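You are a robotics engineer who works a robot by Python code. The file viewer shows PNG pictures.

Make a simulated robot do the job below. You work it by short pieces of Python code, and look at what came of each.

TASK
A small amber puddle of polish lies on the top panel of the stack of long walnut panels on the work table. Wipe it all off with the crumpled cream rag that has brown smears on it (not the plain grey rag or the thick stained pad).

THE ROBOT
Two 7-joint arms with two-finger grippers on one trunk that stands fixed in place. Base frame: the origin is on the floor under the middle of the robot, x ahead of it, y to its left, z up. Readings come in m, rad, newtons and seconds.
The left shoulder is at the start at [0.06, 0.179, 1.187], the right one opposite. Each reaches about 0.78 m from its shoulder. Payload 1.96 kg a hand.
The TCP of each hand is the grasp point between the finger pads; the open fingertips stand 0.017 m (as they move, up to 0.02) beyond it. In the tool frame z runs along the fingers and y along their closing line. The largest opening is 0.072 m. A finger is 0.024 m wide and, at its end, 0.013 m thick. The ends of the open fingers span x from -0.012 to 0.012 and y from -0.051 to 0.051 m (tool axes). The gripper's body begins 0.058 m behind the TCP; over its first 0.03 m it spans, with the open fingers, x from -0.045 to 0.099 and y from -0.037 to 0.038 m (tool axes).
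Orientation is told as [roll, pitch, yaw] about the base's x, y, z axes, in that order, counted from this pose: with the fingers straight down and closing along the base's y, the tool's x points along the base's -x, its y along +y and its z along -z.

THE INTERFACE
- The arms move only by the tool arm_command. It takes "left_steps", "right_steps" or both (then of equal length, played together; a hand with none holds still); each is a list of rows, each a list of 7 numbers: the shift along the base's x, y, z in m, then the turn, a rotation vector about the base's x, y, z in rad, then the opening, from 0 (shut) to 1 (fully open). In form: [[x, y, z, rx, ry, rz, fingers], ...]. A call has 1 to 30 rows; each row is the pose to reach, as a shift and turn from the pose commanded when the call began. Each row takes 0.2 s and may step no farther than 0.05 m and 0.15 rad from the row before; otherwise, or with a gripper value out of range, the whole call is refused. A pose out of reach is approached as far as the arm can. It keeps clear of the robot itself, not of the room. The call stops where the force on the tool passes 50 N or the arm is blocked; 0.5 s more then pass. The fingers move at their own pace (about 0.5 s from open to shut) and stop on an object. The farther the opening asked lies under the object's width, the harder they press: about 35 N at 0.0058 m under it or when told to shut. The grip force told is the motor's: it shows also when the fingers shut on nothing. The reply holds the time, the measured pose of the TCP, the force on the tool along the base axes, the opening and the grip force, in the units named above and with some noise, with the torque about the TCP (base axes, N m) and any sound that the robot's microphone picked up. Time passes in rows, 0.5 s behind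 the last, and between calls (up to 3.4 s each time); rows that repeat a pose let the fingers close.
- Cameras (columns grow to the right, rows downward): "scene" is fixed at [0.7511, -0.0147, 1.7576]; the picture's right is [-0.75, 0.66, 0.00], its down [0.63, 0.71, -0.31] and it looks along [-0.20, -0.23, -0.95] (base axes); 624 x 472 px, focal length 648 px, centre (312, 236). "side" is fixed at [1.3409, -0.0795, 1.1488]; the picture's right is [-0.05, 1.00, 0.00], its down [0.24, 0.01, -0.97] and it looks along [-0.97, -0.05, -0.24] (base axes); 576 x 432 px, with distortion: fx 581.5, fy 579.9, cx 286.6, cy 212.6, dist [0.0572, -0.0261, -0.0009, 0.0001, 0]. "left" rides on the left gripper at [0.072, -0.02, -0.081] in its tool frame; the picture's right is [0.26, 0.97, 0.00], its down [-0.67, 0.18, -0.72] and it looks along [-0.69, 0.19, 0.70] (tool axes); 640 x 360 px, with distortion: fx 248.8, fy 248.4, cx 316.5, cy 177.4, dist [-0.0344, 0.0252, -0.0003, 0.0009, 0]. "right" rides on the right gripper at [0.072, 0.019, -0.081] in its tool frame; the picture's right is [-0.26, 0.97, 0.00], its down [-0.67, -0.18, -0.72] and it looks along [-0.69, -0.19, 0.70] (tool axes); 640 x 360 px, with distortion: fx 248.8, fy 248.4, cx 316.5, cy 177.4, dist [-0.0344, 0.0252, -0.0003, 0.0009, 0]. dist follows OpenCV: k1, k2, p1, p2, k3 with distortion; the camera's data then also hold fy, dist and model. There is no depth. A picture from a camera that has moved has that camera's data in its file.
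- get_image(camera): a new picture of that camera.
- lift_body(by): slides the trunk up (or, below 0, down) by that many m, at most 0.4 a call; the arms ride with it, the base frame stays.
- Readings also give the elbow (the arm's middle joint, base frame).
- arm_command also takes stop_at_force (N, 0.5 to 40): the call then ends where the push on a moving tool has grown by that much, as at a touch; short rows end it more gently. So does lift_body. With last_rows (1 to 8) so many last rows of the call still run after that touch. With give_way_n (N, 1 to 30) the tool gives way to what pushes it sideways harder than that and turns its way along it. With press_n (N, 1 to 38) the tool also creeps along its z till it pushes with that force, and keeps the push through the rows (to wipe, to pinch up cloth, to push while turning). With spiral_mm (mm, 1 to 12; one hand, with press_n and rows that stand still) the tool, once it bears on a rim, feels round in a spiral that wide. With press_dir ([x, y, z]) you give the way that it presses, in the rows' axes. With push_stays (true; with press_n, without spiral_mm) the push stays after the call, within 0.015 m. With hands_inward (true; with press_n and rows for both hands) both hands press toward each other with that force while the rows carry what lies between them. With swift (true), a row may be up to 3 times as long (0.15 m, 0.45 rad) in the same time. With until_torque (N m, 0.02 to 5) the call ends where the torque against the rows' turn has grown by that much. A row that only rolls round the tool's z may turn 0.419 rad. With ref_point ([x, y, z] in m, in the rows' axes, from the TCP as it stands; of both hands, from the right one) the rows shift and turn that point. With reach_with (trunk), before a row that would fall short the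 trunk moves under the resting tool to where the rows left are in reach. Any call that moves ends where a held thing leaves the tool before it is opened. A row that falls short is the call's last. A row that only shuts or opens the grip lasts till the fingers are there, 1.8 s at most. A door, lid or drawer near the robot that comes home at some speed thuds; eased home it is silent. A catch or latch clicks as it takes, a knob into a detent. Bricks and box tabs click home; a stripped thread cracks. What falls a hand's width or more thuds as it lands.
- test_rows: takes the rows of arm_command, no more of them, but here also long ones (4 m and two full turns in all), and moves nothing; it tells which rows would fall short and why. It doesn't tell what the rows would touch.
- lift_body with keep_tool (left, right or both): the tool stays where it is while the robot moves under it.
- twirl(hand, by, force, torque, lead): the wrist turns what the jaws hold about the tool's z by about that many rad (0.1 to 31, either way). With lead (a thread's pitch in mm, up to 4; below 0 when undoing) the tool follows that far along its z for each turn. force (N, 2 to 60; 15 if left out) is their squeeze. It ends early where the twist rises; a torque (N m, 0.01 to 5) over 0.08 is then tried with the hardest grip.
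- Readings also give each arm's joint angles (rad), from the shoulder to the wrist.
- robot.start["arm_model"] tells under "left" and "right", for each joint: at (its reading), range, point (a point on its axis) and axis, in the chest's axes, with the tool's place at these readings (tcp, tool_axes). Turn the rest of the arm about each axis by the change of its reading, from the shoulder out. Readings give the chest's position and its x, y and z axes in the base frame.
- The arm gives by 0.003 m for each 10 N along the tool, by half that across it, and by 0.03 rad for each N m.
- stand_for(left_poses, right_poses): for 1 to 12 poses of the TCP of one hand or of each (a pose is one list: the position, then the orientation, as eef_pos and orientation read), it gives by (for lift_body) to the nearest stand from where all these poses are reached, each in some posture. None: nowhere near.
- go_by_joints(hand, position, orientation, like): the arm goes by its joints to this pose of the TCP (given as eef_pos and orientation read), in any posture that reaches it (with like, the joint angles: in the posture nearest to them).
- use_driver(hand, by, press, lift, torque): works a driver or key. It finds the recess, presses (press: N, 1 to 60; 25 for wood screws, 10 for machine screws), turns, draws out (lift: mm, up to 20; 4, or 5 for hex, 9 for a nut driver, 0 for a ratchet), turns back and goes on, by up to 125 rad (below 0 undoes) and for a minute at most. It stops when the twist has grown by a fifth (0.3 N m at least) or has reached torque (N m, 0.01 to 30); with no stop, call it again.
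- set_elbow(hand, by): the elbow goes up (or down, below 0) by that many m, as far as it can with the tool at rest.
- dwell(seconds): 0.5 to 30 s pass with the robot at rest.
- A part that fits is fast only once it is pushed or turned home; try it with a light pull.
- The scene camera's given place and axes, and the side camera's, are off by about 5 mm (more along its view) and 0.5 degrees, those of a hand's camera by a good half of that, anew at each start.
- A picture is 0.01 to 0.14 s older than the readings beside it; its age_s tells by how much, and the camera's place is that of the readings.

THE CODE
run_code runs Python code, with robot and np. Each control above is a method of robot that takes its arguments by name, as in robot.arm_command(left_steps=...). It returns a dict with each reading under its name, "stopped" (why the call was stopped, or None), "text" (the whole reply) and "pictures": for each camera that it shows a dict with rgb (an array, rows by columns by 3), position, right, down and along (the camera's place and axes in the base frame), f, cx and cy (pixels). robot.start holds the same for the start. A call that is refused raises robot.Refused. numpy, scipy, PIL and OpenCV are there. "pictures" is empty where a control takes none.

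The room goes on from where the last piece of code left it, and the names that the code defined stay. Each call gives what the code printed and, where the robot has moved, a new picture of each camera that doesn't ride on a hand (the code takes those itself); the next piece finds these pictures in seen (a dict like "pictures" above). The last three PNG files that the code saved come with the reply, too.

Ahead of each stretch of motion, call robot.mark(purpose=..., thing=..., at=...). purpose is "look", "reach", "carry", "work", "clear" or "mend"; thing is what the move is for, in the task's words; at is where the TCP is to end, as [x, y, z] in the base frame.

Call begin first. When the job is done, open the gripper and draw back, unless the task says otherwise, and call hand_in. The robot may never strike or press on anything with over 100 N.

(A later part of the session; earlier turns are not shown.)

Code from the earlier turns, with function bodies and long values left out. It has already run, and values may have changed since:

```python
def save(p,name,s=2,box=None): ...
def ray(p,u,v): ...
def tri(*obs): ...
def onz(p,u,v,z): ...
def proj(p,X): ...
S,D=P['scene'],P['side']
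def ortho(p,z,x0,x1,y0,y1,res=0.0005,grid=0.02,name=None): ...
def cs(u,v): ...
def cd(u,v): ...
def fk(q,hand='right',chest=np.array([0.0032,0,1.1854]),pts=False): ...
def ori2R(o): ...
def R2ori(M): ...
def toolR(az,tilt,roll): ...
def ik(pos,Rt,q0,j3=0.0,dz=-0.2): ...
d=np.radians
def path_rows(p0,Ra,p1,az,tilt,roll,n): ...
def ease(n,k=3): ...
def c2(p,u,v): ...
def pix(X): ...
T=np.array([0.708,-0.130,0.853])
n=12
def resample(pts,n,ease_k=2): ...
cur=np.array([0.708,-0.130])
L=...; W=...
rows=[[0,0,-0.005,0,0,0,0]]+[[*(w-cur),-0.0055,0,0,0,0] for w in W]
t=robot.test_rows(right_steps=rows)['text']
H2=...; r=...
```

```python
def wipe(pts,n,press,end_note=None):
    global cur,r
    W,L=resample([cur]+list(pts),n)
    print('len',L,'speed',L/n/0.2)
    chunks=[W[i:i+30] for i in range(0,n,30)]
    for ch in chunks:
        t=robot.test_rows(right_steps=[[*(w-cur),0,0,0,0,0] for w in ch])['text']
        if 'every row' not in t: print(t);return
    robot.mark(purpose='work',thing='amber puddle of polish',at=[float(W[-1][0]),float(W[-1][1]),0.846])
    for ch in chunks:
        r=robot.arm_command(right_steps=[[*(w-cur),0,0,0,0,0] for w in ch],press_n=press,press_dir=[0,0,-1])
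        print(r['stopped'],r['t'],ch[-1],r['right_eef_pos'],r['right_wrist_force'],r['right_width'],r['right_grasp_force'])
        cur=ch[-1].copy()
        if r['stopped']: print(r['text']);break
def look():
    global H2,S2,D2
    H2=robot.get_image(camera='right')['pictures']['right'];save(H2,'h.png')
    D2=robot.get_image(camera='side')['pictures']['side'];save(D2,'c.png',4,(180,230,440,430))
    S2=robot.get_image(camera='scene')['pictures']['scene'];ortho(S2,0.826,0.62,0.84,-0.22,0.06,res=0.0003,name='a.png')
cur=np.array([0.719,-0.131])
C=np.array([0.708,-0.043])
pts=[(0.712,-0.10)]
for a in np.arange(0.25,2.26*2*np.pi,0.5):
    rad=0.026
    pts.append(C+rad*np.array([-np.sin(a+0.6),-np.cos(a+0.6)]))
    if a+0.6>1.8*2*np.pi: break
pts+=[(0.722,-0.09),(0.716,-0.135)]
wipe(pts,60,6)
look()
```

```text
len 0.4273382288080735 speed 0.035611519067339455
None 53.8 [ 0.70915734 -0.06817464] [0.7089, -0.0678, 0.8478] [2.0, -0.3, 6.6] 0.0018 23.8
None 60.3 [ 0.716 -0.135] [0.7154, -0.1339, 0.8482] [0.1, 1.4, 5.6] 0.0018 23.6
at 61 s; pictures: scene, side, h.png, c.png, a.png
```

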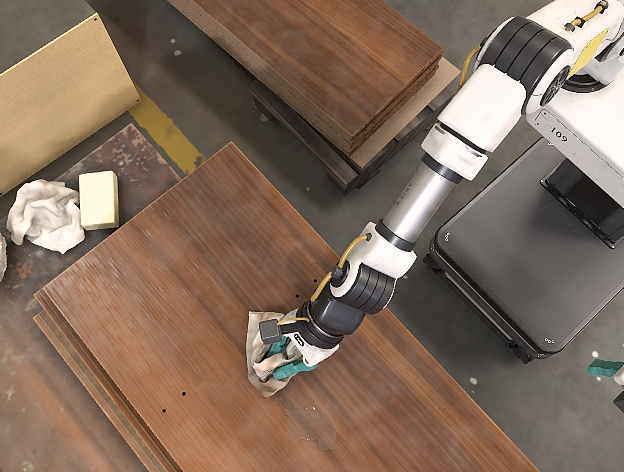

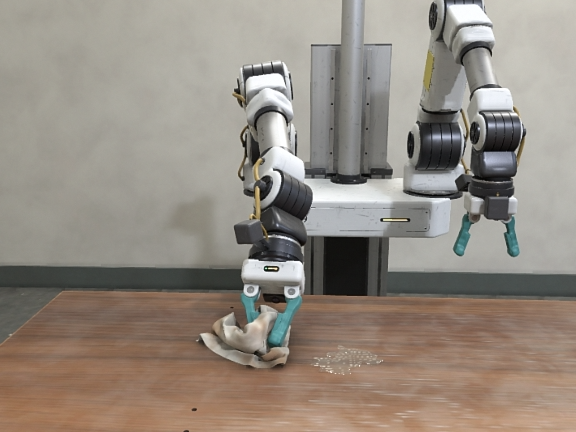

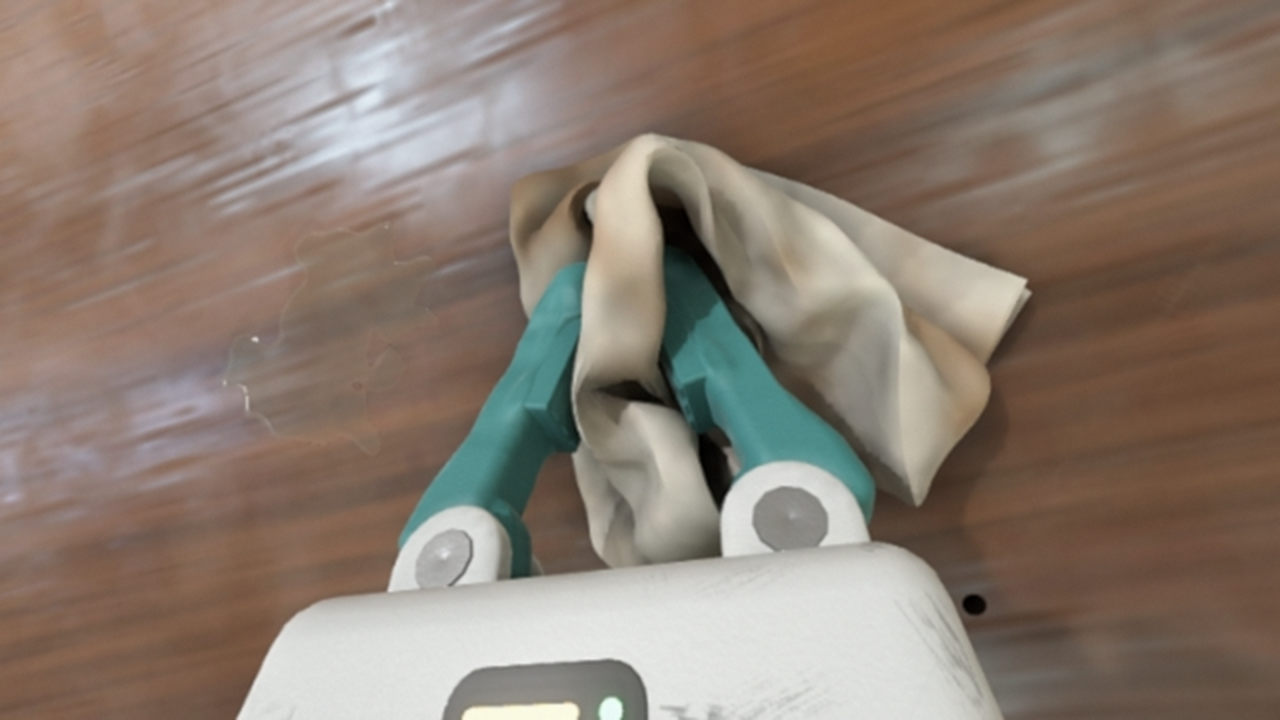

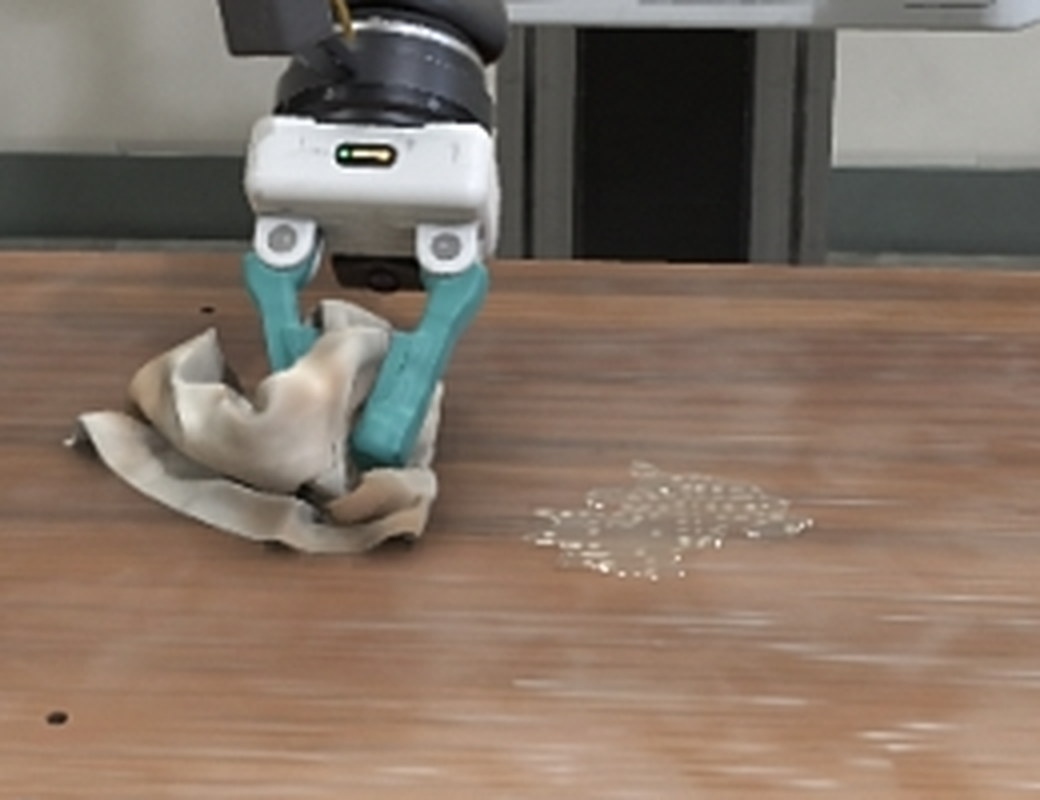

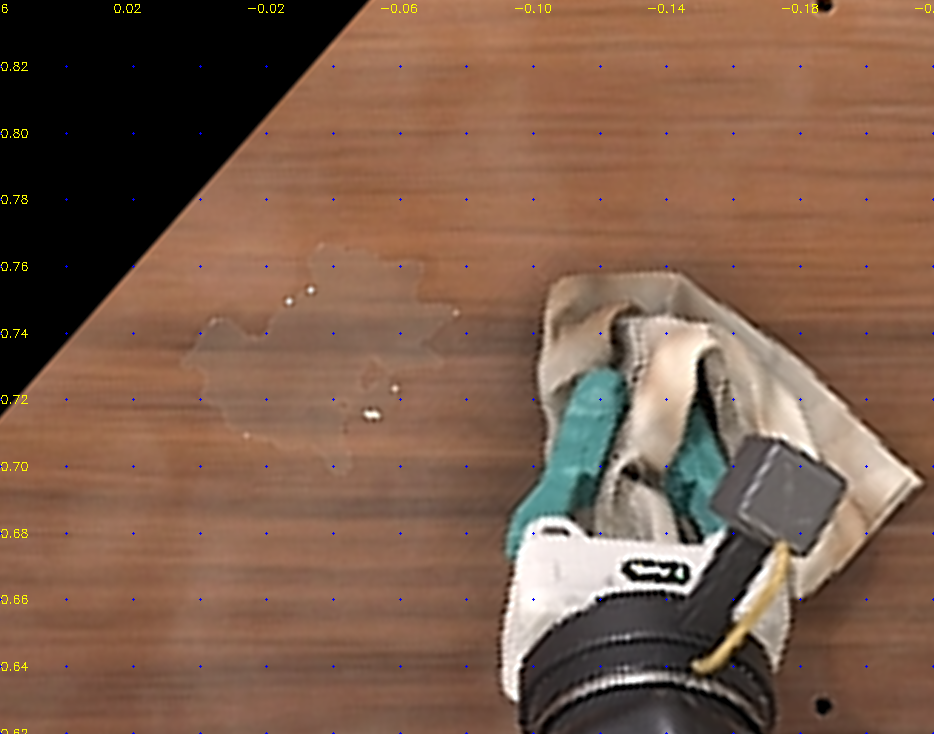

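```python
az_cur=d(-5)
def azf(w): return d(np.interp(w[1],[-0.135,-0.06,0.02],[-5,2,7]))
def wipe(pts,n,press):
    global cur,r,az_cur
    W,L=resample([cur]+list(pts),n)
    print('len',L,'speed',L/n/0.2,'max wrist dist',max(np.linalg.norm(w-0.133*np.array([np.cos(azf(w)),np.sin(azf(w))])-[0.06,-0.179]) for w in W))
    chunks=[W[i:i+30] for i in range(0,n,30)]
    mk=lambda ch:[[*(w-cur),0,0,0,azf(w)-az_cur,0] for w in ch]
    for ch in chunks:
        t=robot.test_rows(right_steps=mk(ch))['text']
        if 'every row' not in t: print(t);return
    robot.mark(purpose='work',thing='amber puddle of polish',at=[float(W[-1][0]),float(W[-1][1]),0.847])
    for ch in chunks:
        r=robot.arm_command(right_steps=mk(ch),press_n=press,press_dir=[0,0,-1])
        print(r['stopped'],r['t'],ch[-1],r['right_eef_pos'],r['right_orientation'],r['right_wrist_force'],r['right_width'],r['right_grasp_force'],r['right_joint angles'])
        cur=ch[-1].copy();az_cur=azf(cur)
        if r['stopped']: print(r['text']);break
pts=[(0.742,-0.10),(0.752,-0.06),(0.750,-0.02),(0.736,0.028),(0.708,0.028),(0.703,-0.02),(0.712,-0.052),(0.745,-0.052),(0.746,-0.015),(0.738,0.015),(0.720,0.012),(0.724,-0.06),(0.726,-0.138)]
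wipe(pts,60,6)
look()
```

```text
len 0.5220978711864037 speed 0.04350815593220031 max wrist dist 0.5761459173256754
None 71.2 [ 0.70933854 -0.04097743] [0.7095, -0.0401, 0.8463] [-0.003, 0.791, -3.085] [-0.2, 0.6, 5.5] 0.0018 23.1 [-0.138, 0.983, 0.195, 1.127, -0.829, 0.339, -2.325]
None 77.7 [ 0.726 -0.138] [0.7256, -0.1371, 0.8475] [-0.009, 0.792, 3.049] [0.3, 1.8, 5.3] 0.0018 23.4 [0.019, 0.998, 0.206, 1.103, -0.799, 0.34, -2.367]
at 79 s; pictures: scene, side, h.png, c.png, a.png
```

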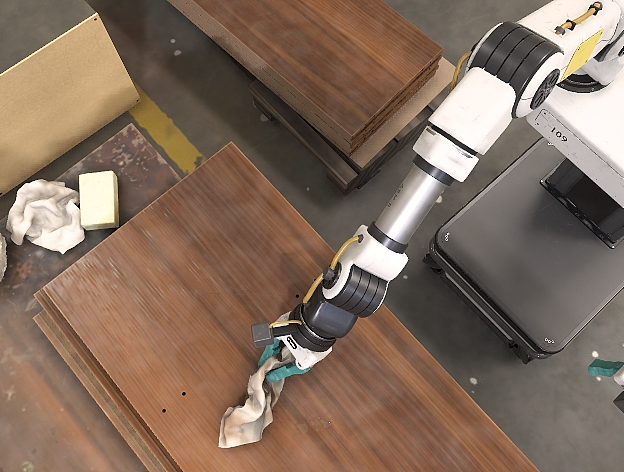

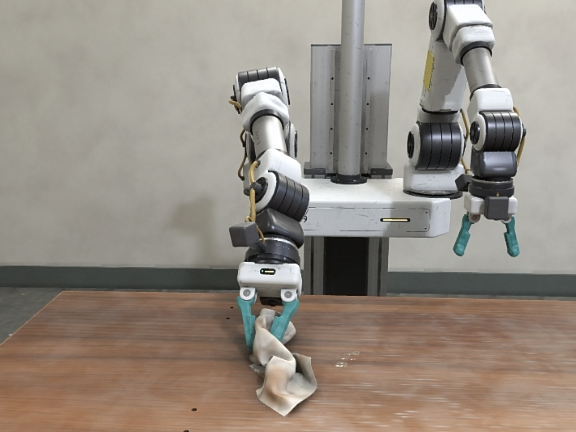

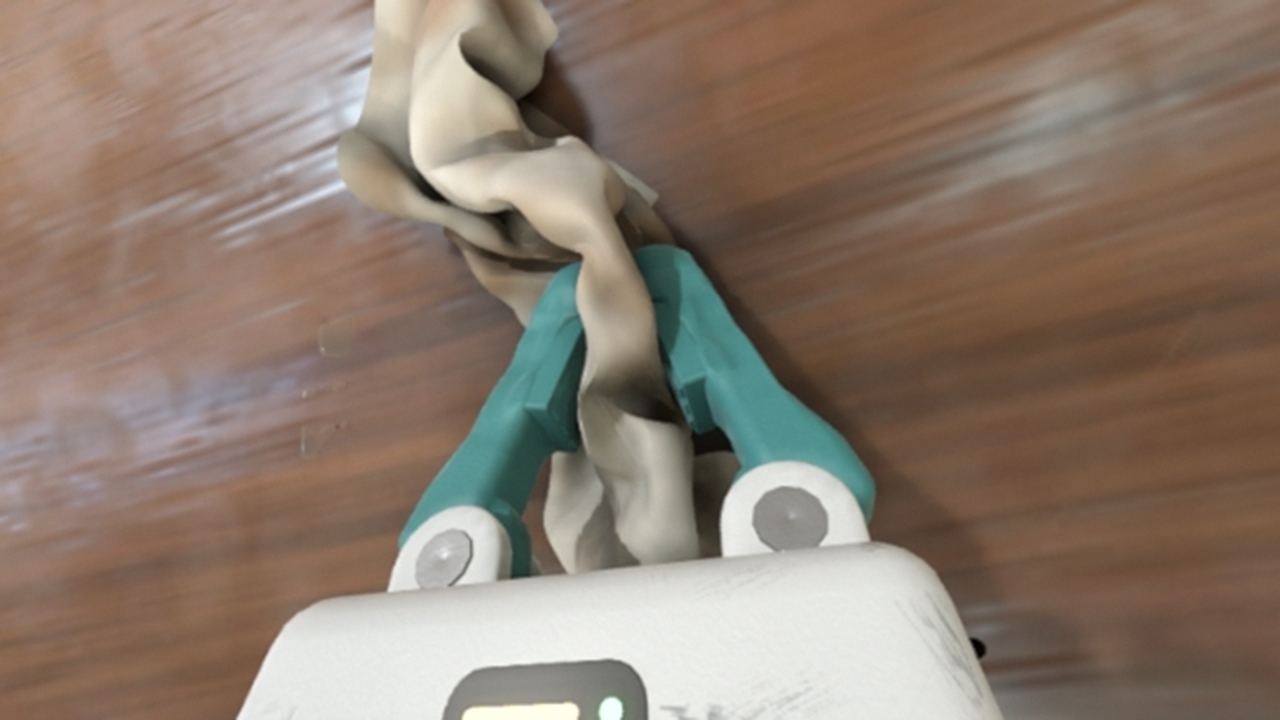

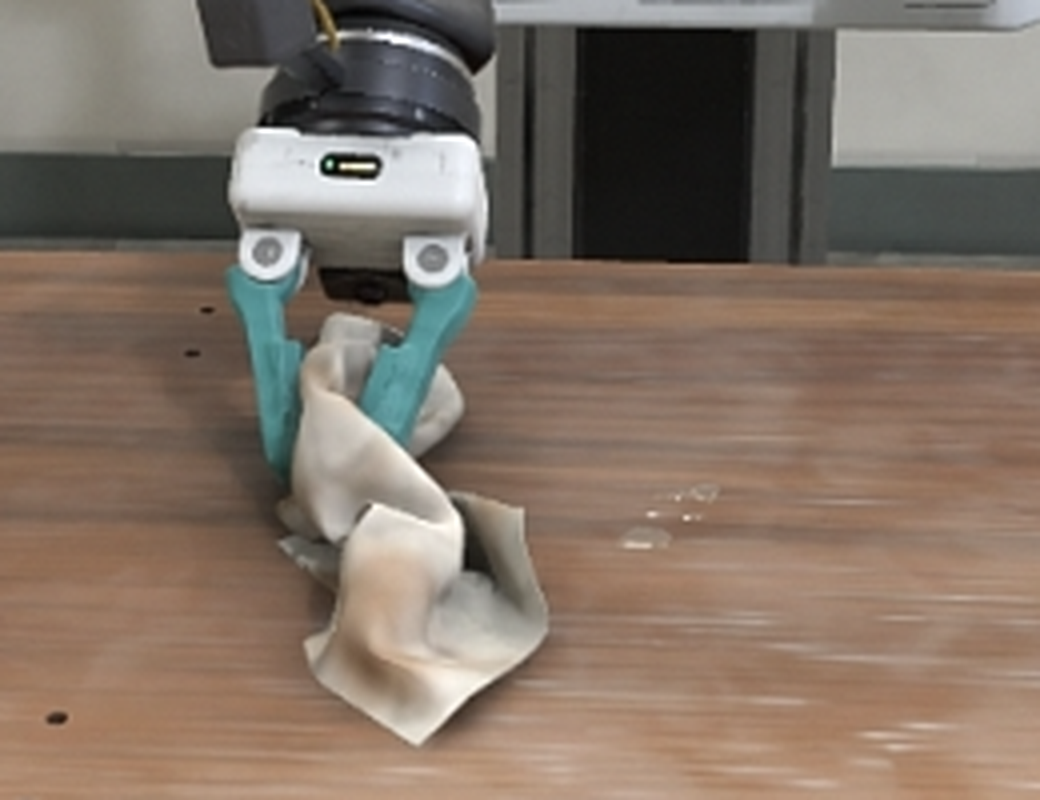

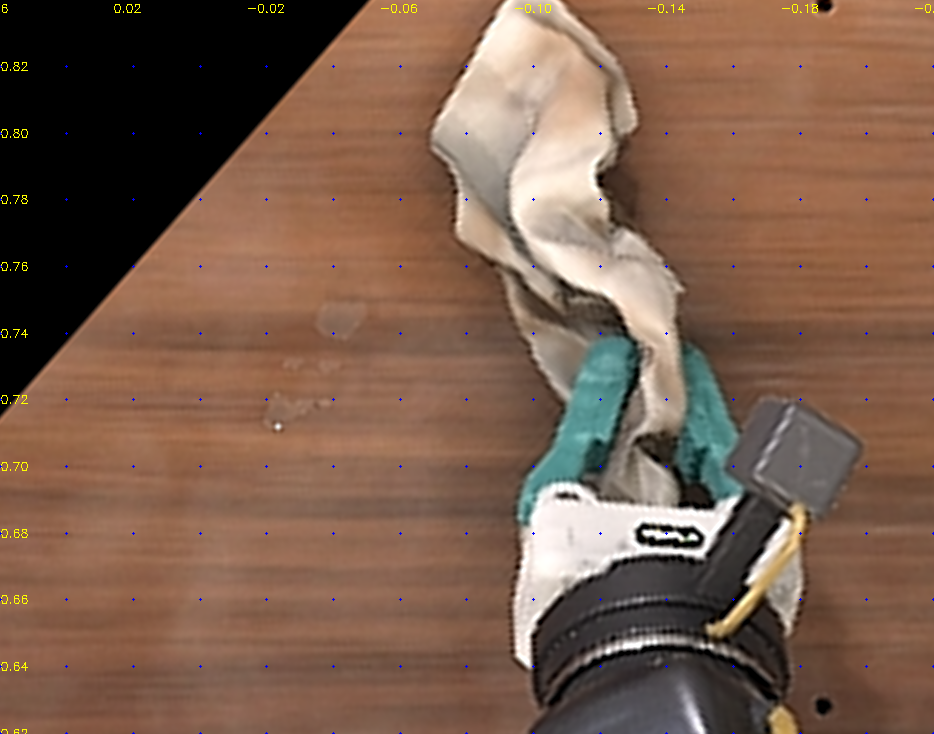

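```python
for uv in [(340,335),(315,440),(307,393)]: print(onz(*c2(H2,*uv),0.829))
pts=[(0.740,-0.085),(0.744,-0.042),(0.725,-0.026),(0.700,-0.015),(0.674,-0.022),(0.676,-0.046),(0.700,-0.036),(0.722,-0.026),(0.744,-0.034),(0.736,-0.07),(0.730,-0.145)]
wipe(pts,54,6)
look()
```

```text
[ 0.7505 -0.0488  0.829 ]
[ 0.7227 -0.0312  0.829 ]
[ 0.737  -0.0326  0.829 ]
len 0.36722390724670884 speed 0.034002213633954524 max wrist dist 0.5636329866842552
None 88.5 [ 0.69174447 -0.03942996] [0.6895, -0.0397, 0.8462] [-0.005, 0.784, -3.087] [-1.8, -1.3, 6.7] 0.0018 23.7 [-0.166, 0.909, 0.147, 1.257, -0.869, 0.288, -2.232]
None 93.7 [ 0.73  -0.145] [0.7294, -0.1446, 0.848] [0.003, 0.789, 3.06] [0.0, 2.1, 5.4] 0.0018 23.6 [0.044, 1.018, 0.236, 1.07, -0.808, 0.36, -2.396]
at 95 s; pictures: scene, side, h.png, c.png, a.png
```

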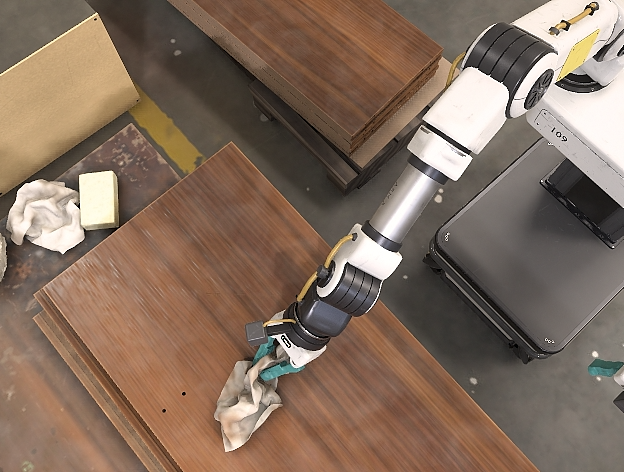

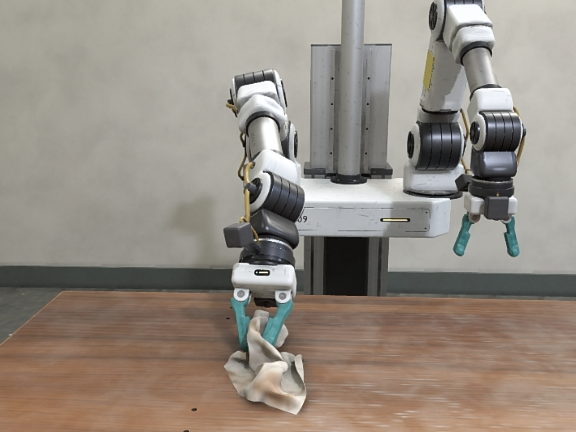

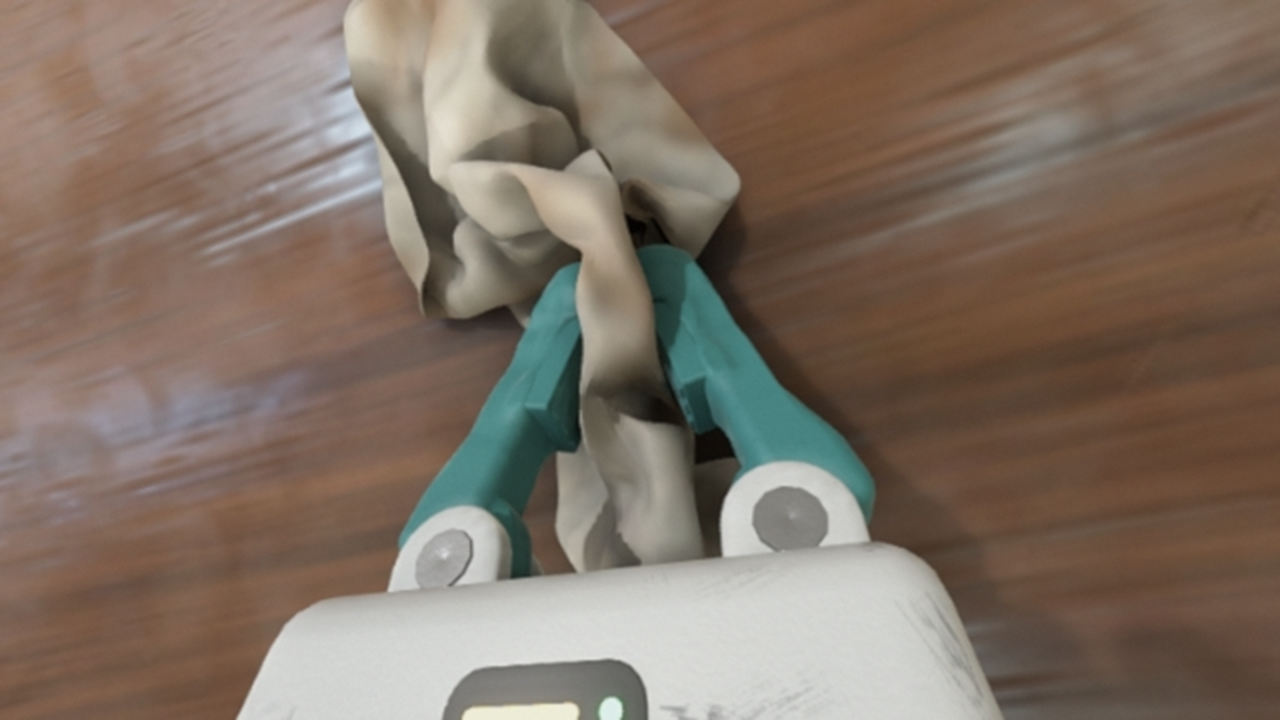

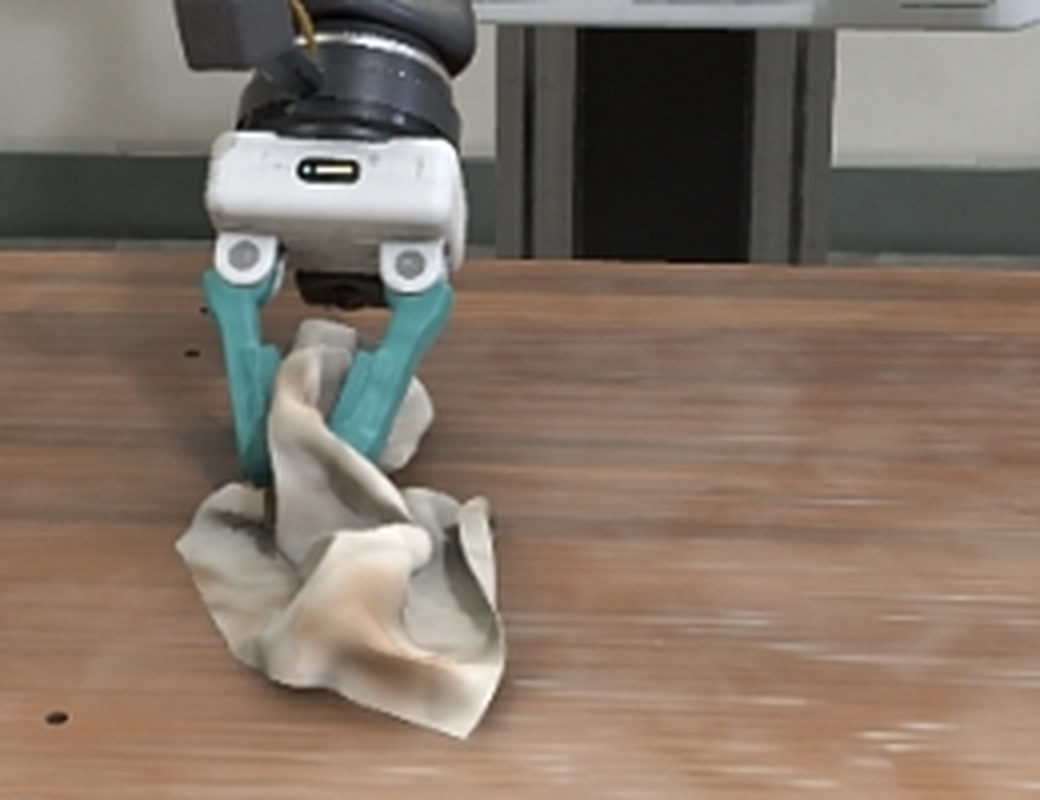

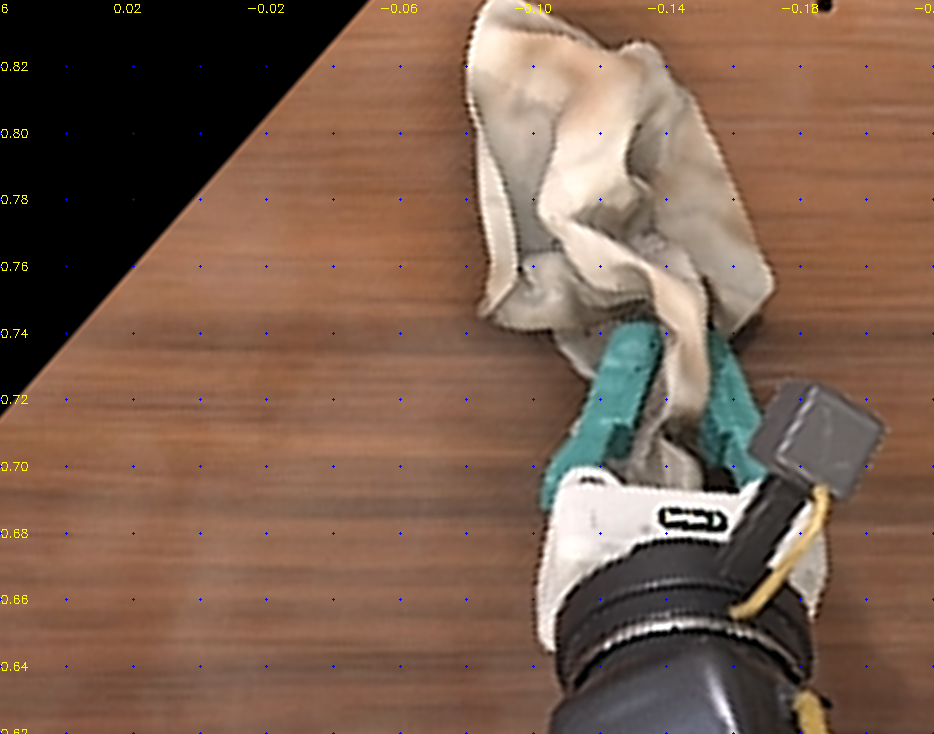

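```python
def avg(cam,n=6):
    ps=[robot.get_image(camera=cam)['pictures'][cam] for _ in range(n)]
    p=dict(ps[-1]);p['rgb']=np.mean([q['rgb'].astype(float) for q in ps],0);return p
def check():
    Sa,Da,Ha=avg('scene'),avg('side'),avg('right')
    for p,p0_,box,name in [(Sa,S,(200,320,400,472),'a.png'),(Da,D,(230,300,460,432),'c.png')]:
        a=p['rgb'][box[1]:box[3],box[0]:box[2]];b=p0_['rgb'][box[1]:box[3],box[0]:box[2]].astype(float)
        a=a*np.median(b/(a+1e-3),axis=(0,1))
        df=np.clip(128+5*(a-b),0,255);en=np.clip((a-a.mean((0,1)))*2.5+128,0,255)
        save({'rgb':np.vstack([en,df])},name,4)
    a=Ha['rgb'][30:330,0:300];save({'rgb':np.clip((a-np.median(a,axis=(0,1)))*2.2+120,0,255)},'h.png',3.5)
check()
```

```text
at 99 s; pictures: a.png, c.png, h.png
```

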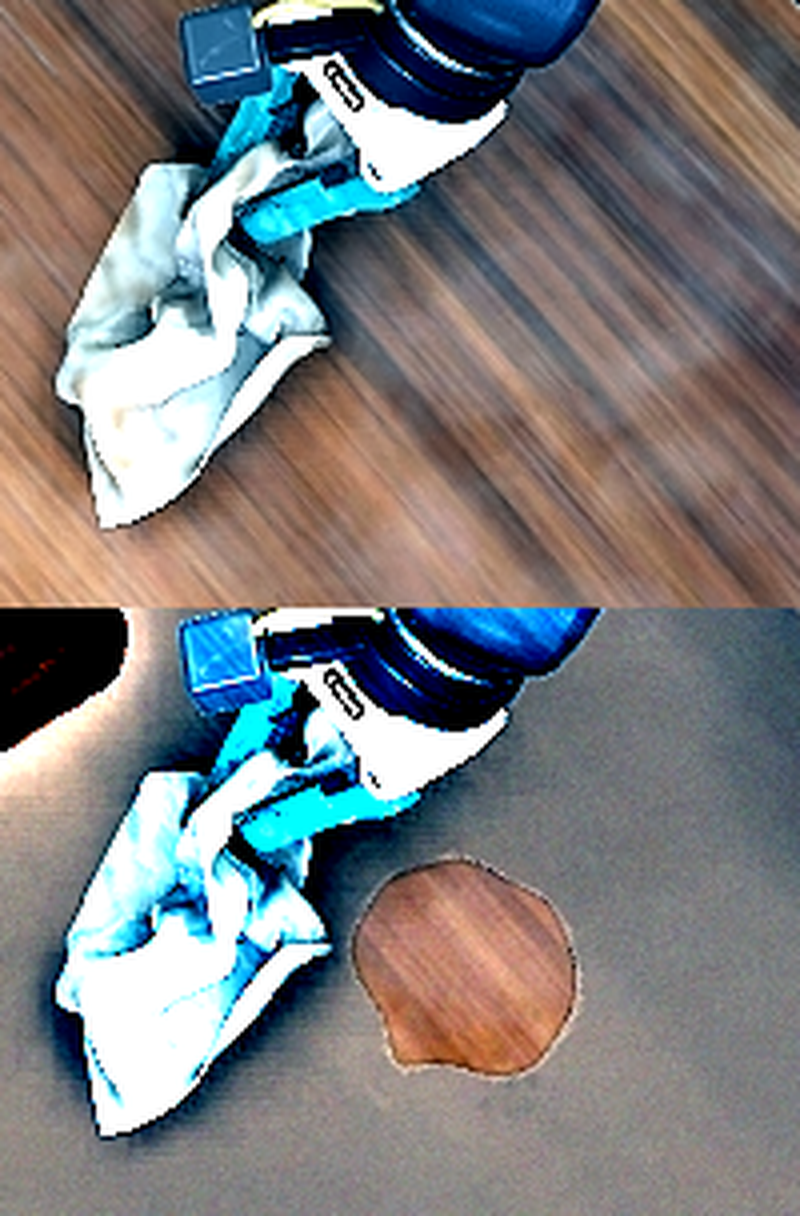

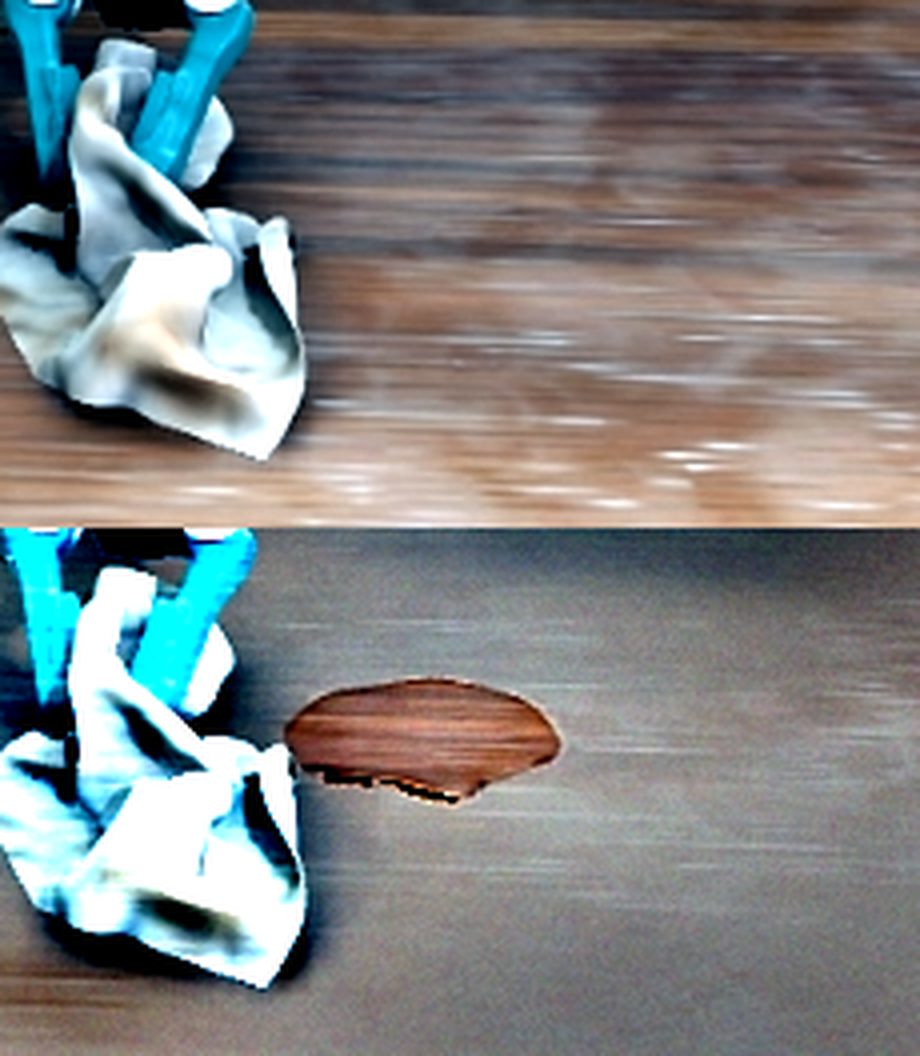

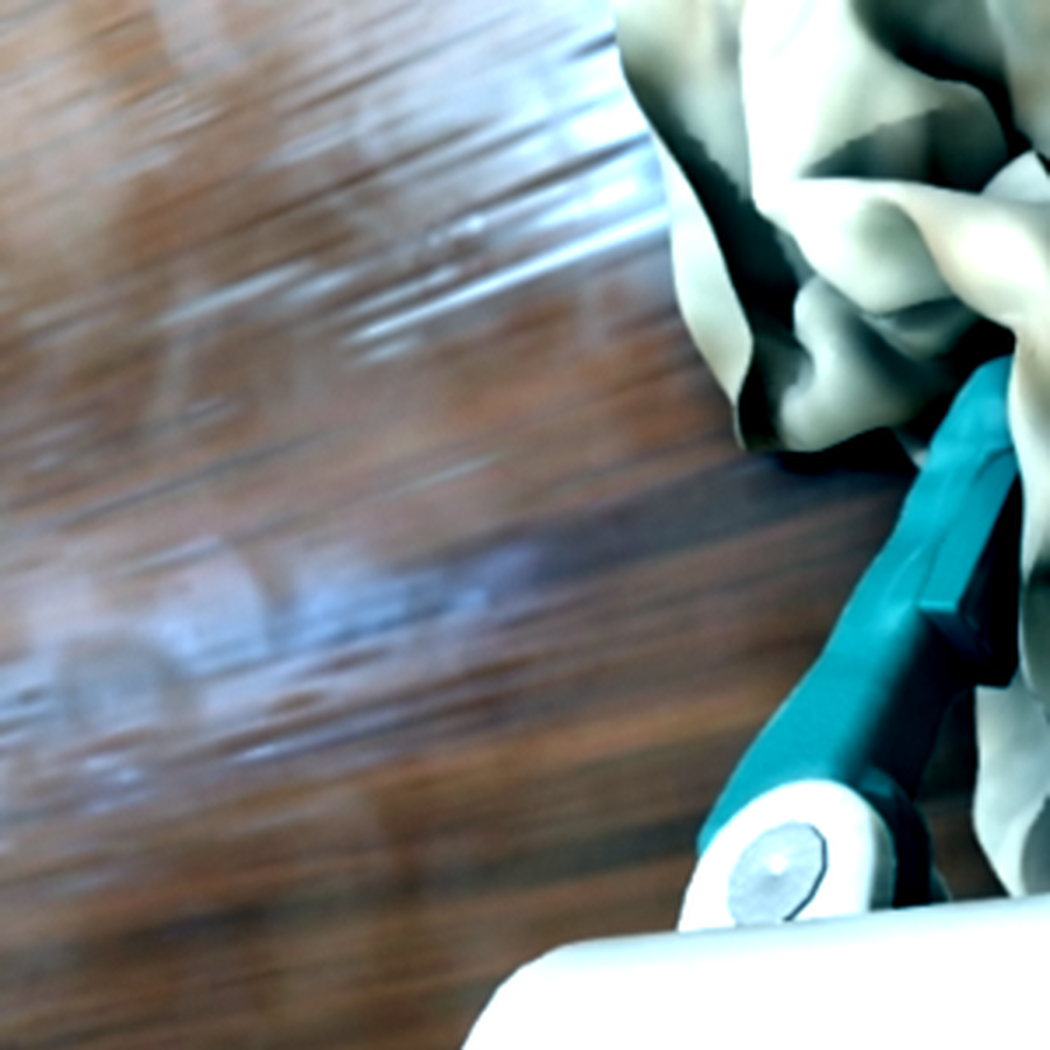

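```python
c3=np.array([0.730,-0.145,0.847]);T=np.array([0.750,-0.288,0.855])
n=13;rows=[]
for i in range(1,n+1):
    u=i/n
    s=np.clip((u-0.08)/0.86,0,1);s=s*s*(3-2*s)
    p=(T-c3)*s;p[2]=(T-c3)[2]*u+(0.045*np.sin(np.pi*u)**0.8 if i<n else 0)
    rows.append([*p,0,0,d(-15)*s,0])
t=robot.test_rows(right_steps=rows)['text'];print(t)
if 'every row' in t:
    robot.mark(purpose='carry',thing='crumpled cream rag with brown smears',at=T.tolist())
    r=robot.arm_command(right_steps=rows);print(r['text'])
    check()
    save(robot.get_image(camera='right')['pictures']['right'],'h.png')
```

```text
every row is in reach
t: 106.0
left_eef_pos: [0.3967, 0.2042, 0.8608]
left_orientation: [0.0, 0.001, -0.001]
left_wrist_force: [-0.9, 0.0, -0.8]
left_torque: [-0.01, 0.01, -0.03]
left_width: 0.0721
left_grasp_force: 0.1
left_joint angles: [0.044, 0.197, -0.037, 2.15, 0.01, 0.792, -0.086]
left_elbow: [0.1467, 0.1865, 1.2444]
right_eef_pos: [0.7506, -0.2898, 0.854]
right_orientation: [0.002, 0.784, 2.796]
right_wrist_force: [-0.4, 0.3, 0.3]
right_torque: [0.0, -0.03, 0.02]
right_width: 0.0018
right_grasp_force: 23.7
right_joint angles: [0.22, 1.178, 0.271, 0.75, -0.726, 0.525, -2.505]
right_elbow: [0.3174, -0.2286, 1.0596]
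right joints allow a turn about the tool's z of: [6.109, -0.524]
trunk travel left (down, up): [-0.532, 0.458]
chest position: [0.0021, 0.0001, 0.9858]
chest axes: [[1.0, 0.0, -0.0023], [0.0, 1.0, 0.0002], [0.0023, -0.0002, 1.0]]
at 109 s; pictures: scene, side, a.png, c.png, h.png
```

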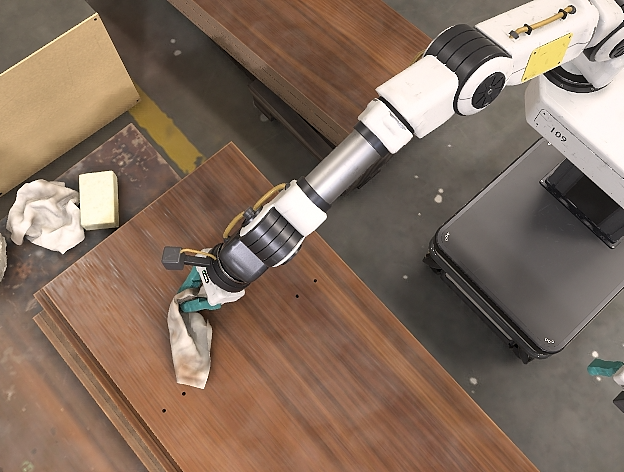

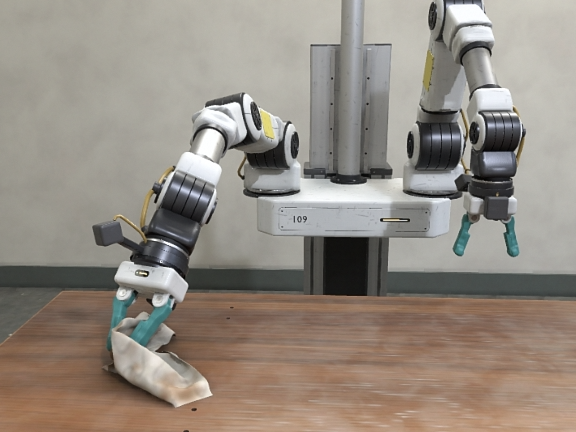

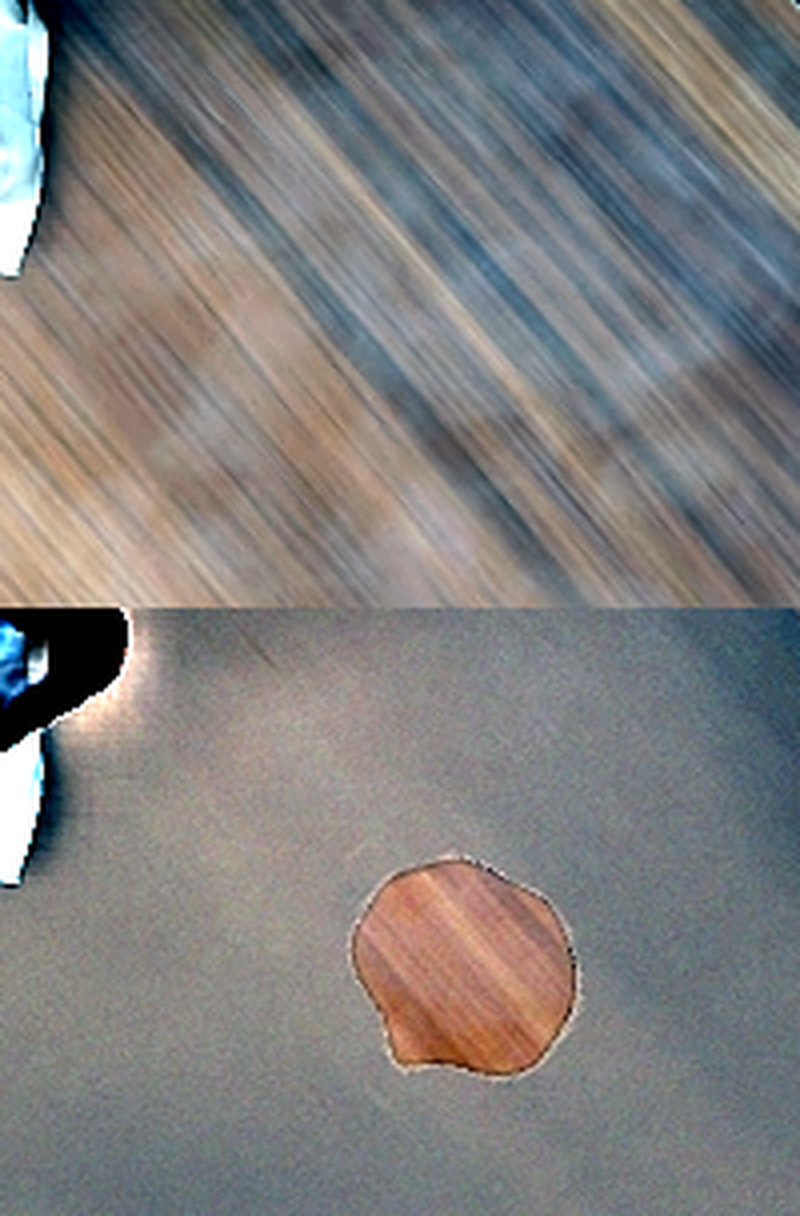

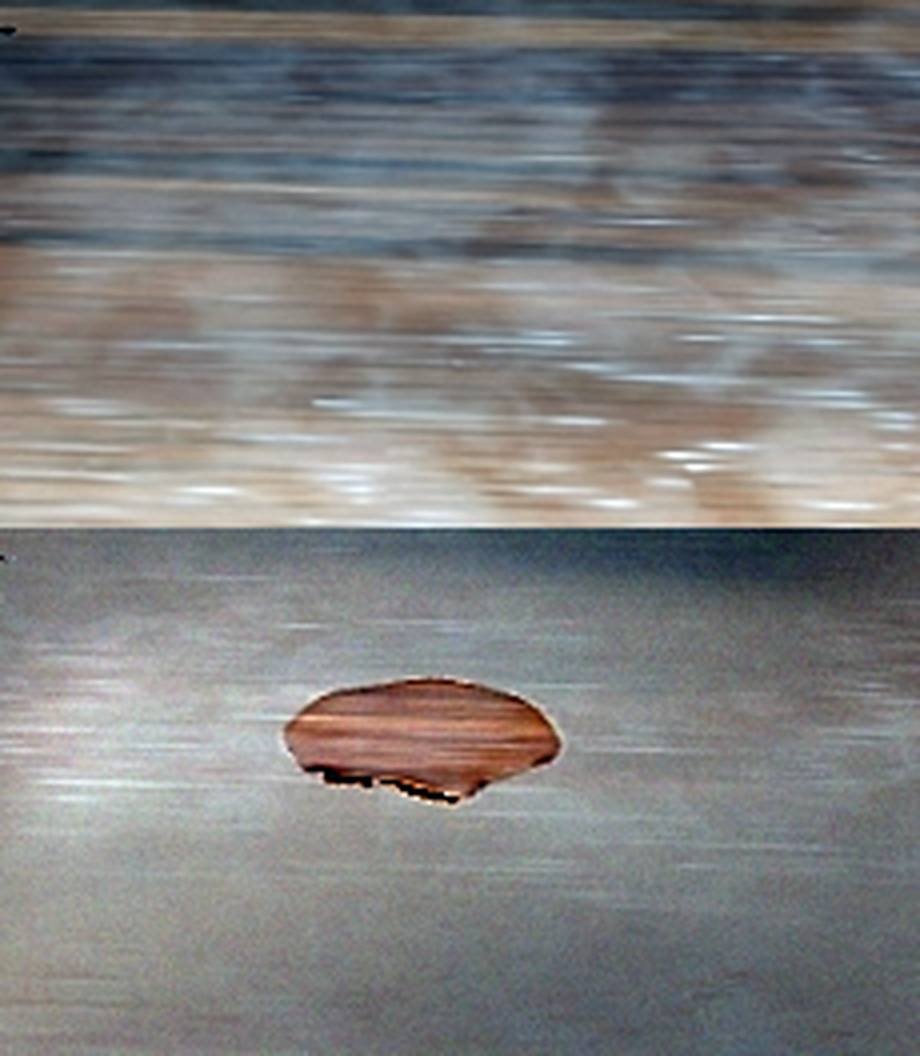

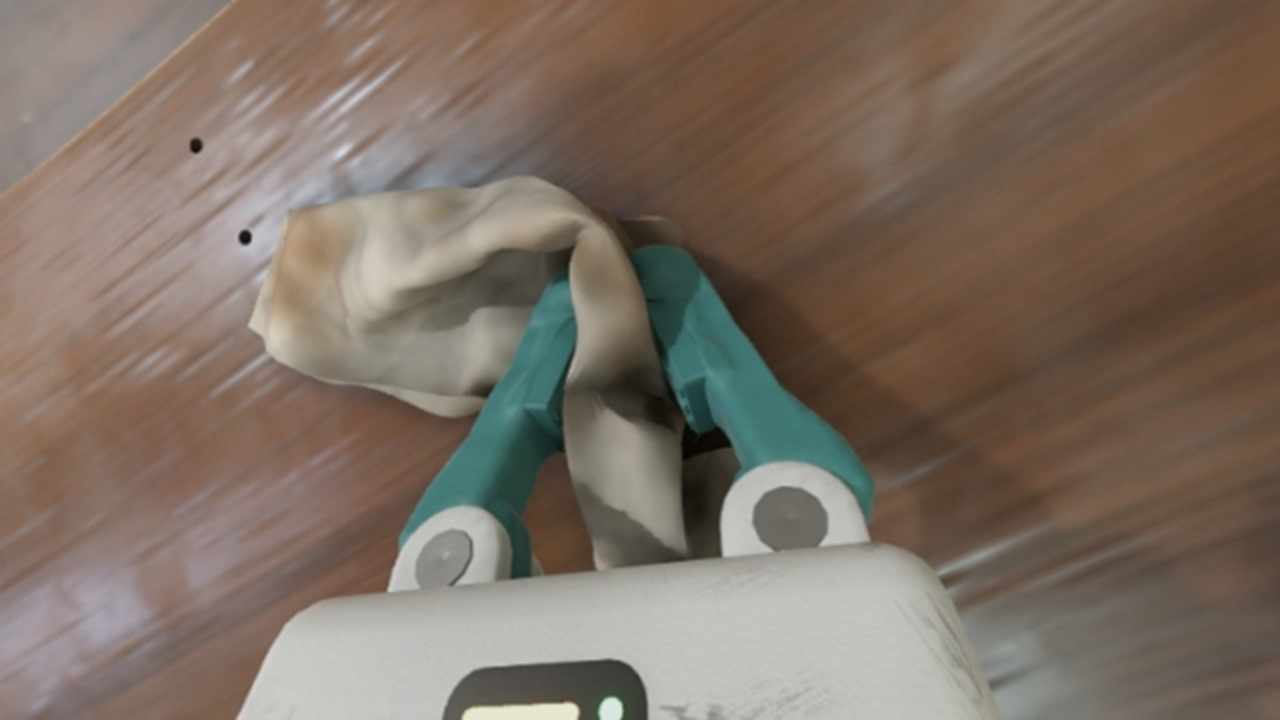

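```python
side=np.array([np.sin(d(-20)),-np.cos(d(-20)),0]);back=np.array([-np.cos(d(-20)),-np.sin(d(-20)),0]);up=np.array([0,0,1.])
steps=[(0.005,0,0,0.3),(0.011,0,0,0.65),(0.016,0.001,0.001,1),(0.019,0.004,0.005,1),(0.02,0.012,0.015,1),(0.02,0.026,0.034,1),(0.02,0.046,0.06,1),(0.02,0.072,0.09,1),(0.02,0.10,0.118,1),(0.02,0.125,0.14,1),(0.02,0.138,0.15,1)]
rows=[[*(a*side+b*back+c*up),0,0,0,g] for a,b,c,g in steps]
t=robot.test_rows(right_steps=rows)['text'];print(t)
if 'every row' in t:
    robot.mark(purpose='clear',thing='crumpled cream rag with brown smears',at=(T+np.array(rows[-1][:3])).tolist())
    r=robot.arm_command(right_steps=rows);print(r['text'])
    ortho(avg('scene',3),0.826,0.52,0.95,-0.47,0.06,name='a.png')
    save(robot.get_image(camera='right')['pictures']['right'],'h.png')
```

```text
every row is in reach
t: 114.9
left_eef_pos: [0.3954, 0.2045, 0.86]
left_orientation: [0.0, 0.001, -0.001]
left_wrist_force: [-0.2, -0.3, 0.0]
left_torque: [-0.02, 0.0, -0.01]
left_width: 0.0721
left_grasp_force: 0.0
left_joint angles: [0.044, 0.201, -0.037, 2.147, 0.01, 0.794, -0.086]
left_elbow: [0.1458, 0.1815, 1.2443]
right_eef_pos: [0.6149, -0.2612, 0.9993]
right_orientation: [0.002, 0.784, 2.796]
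right_wrist_force: [1.0, 0.2, -0.1]
right_torque: [-0.01, 0.04, 0.01]
right_width: 0.0717
right_grasp_force: 0.1
right_joint angles: [0.33, 0.37, 0.3, 1.621, -0.665, 0.473, -2.396]
right_elbow: [0.1853, -0.2102, 1.2275]
right joints allow a turn about the tool's z of: [6.283, -0.698]
trunk travel left (down, up): [-0.532, 0.458]
chest position: [0.0017, 0.0012, 0.9856]
chest axes: [[1.0, 0.0, -0.0018], [0.0, 1.0, 0.0001], [0.0018, -0.0001, 1.0]]
at 115 s; pictures: scene, side, a.png, h.png
```

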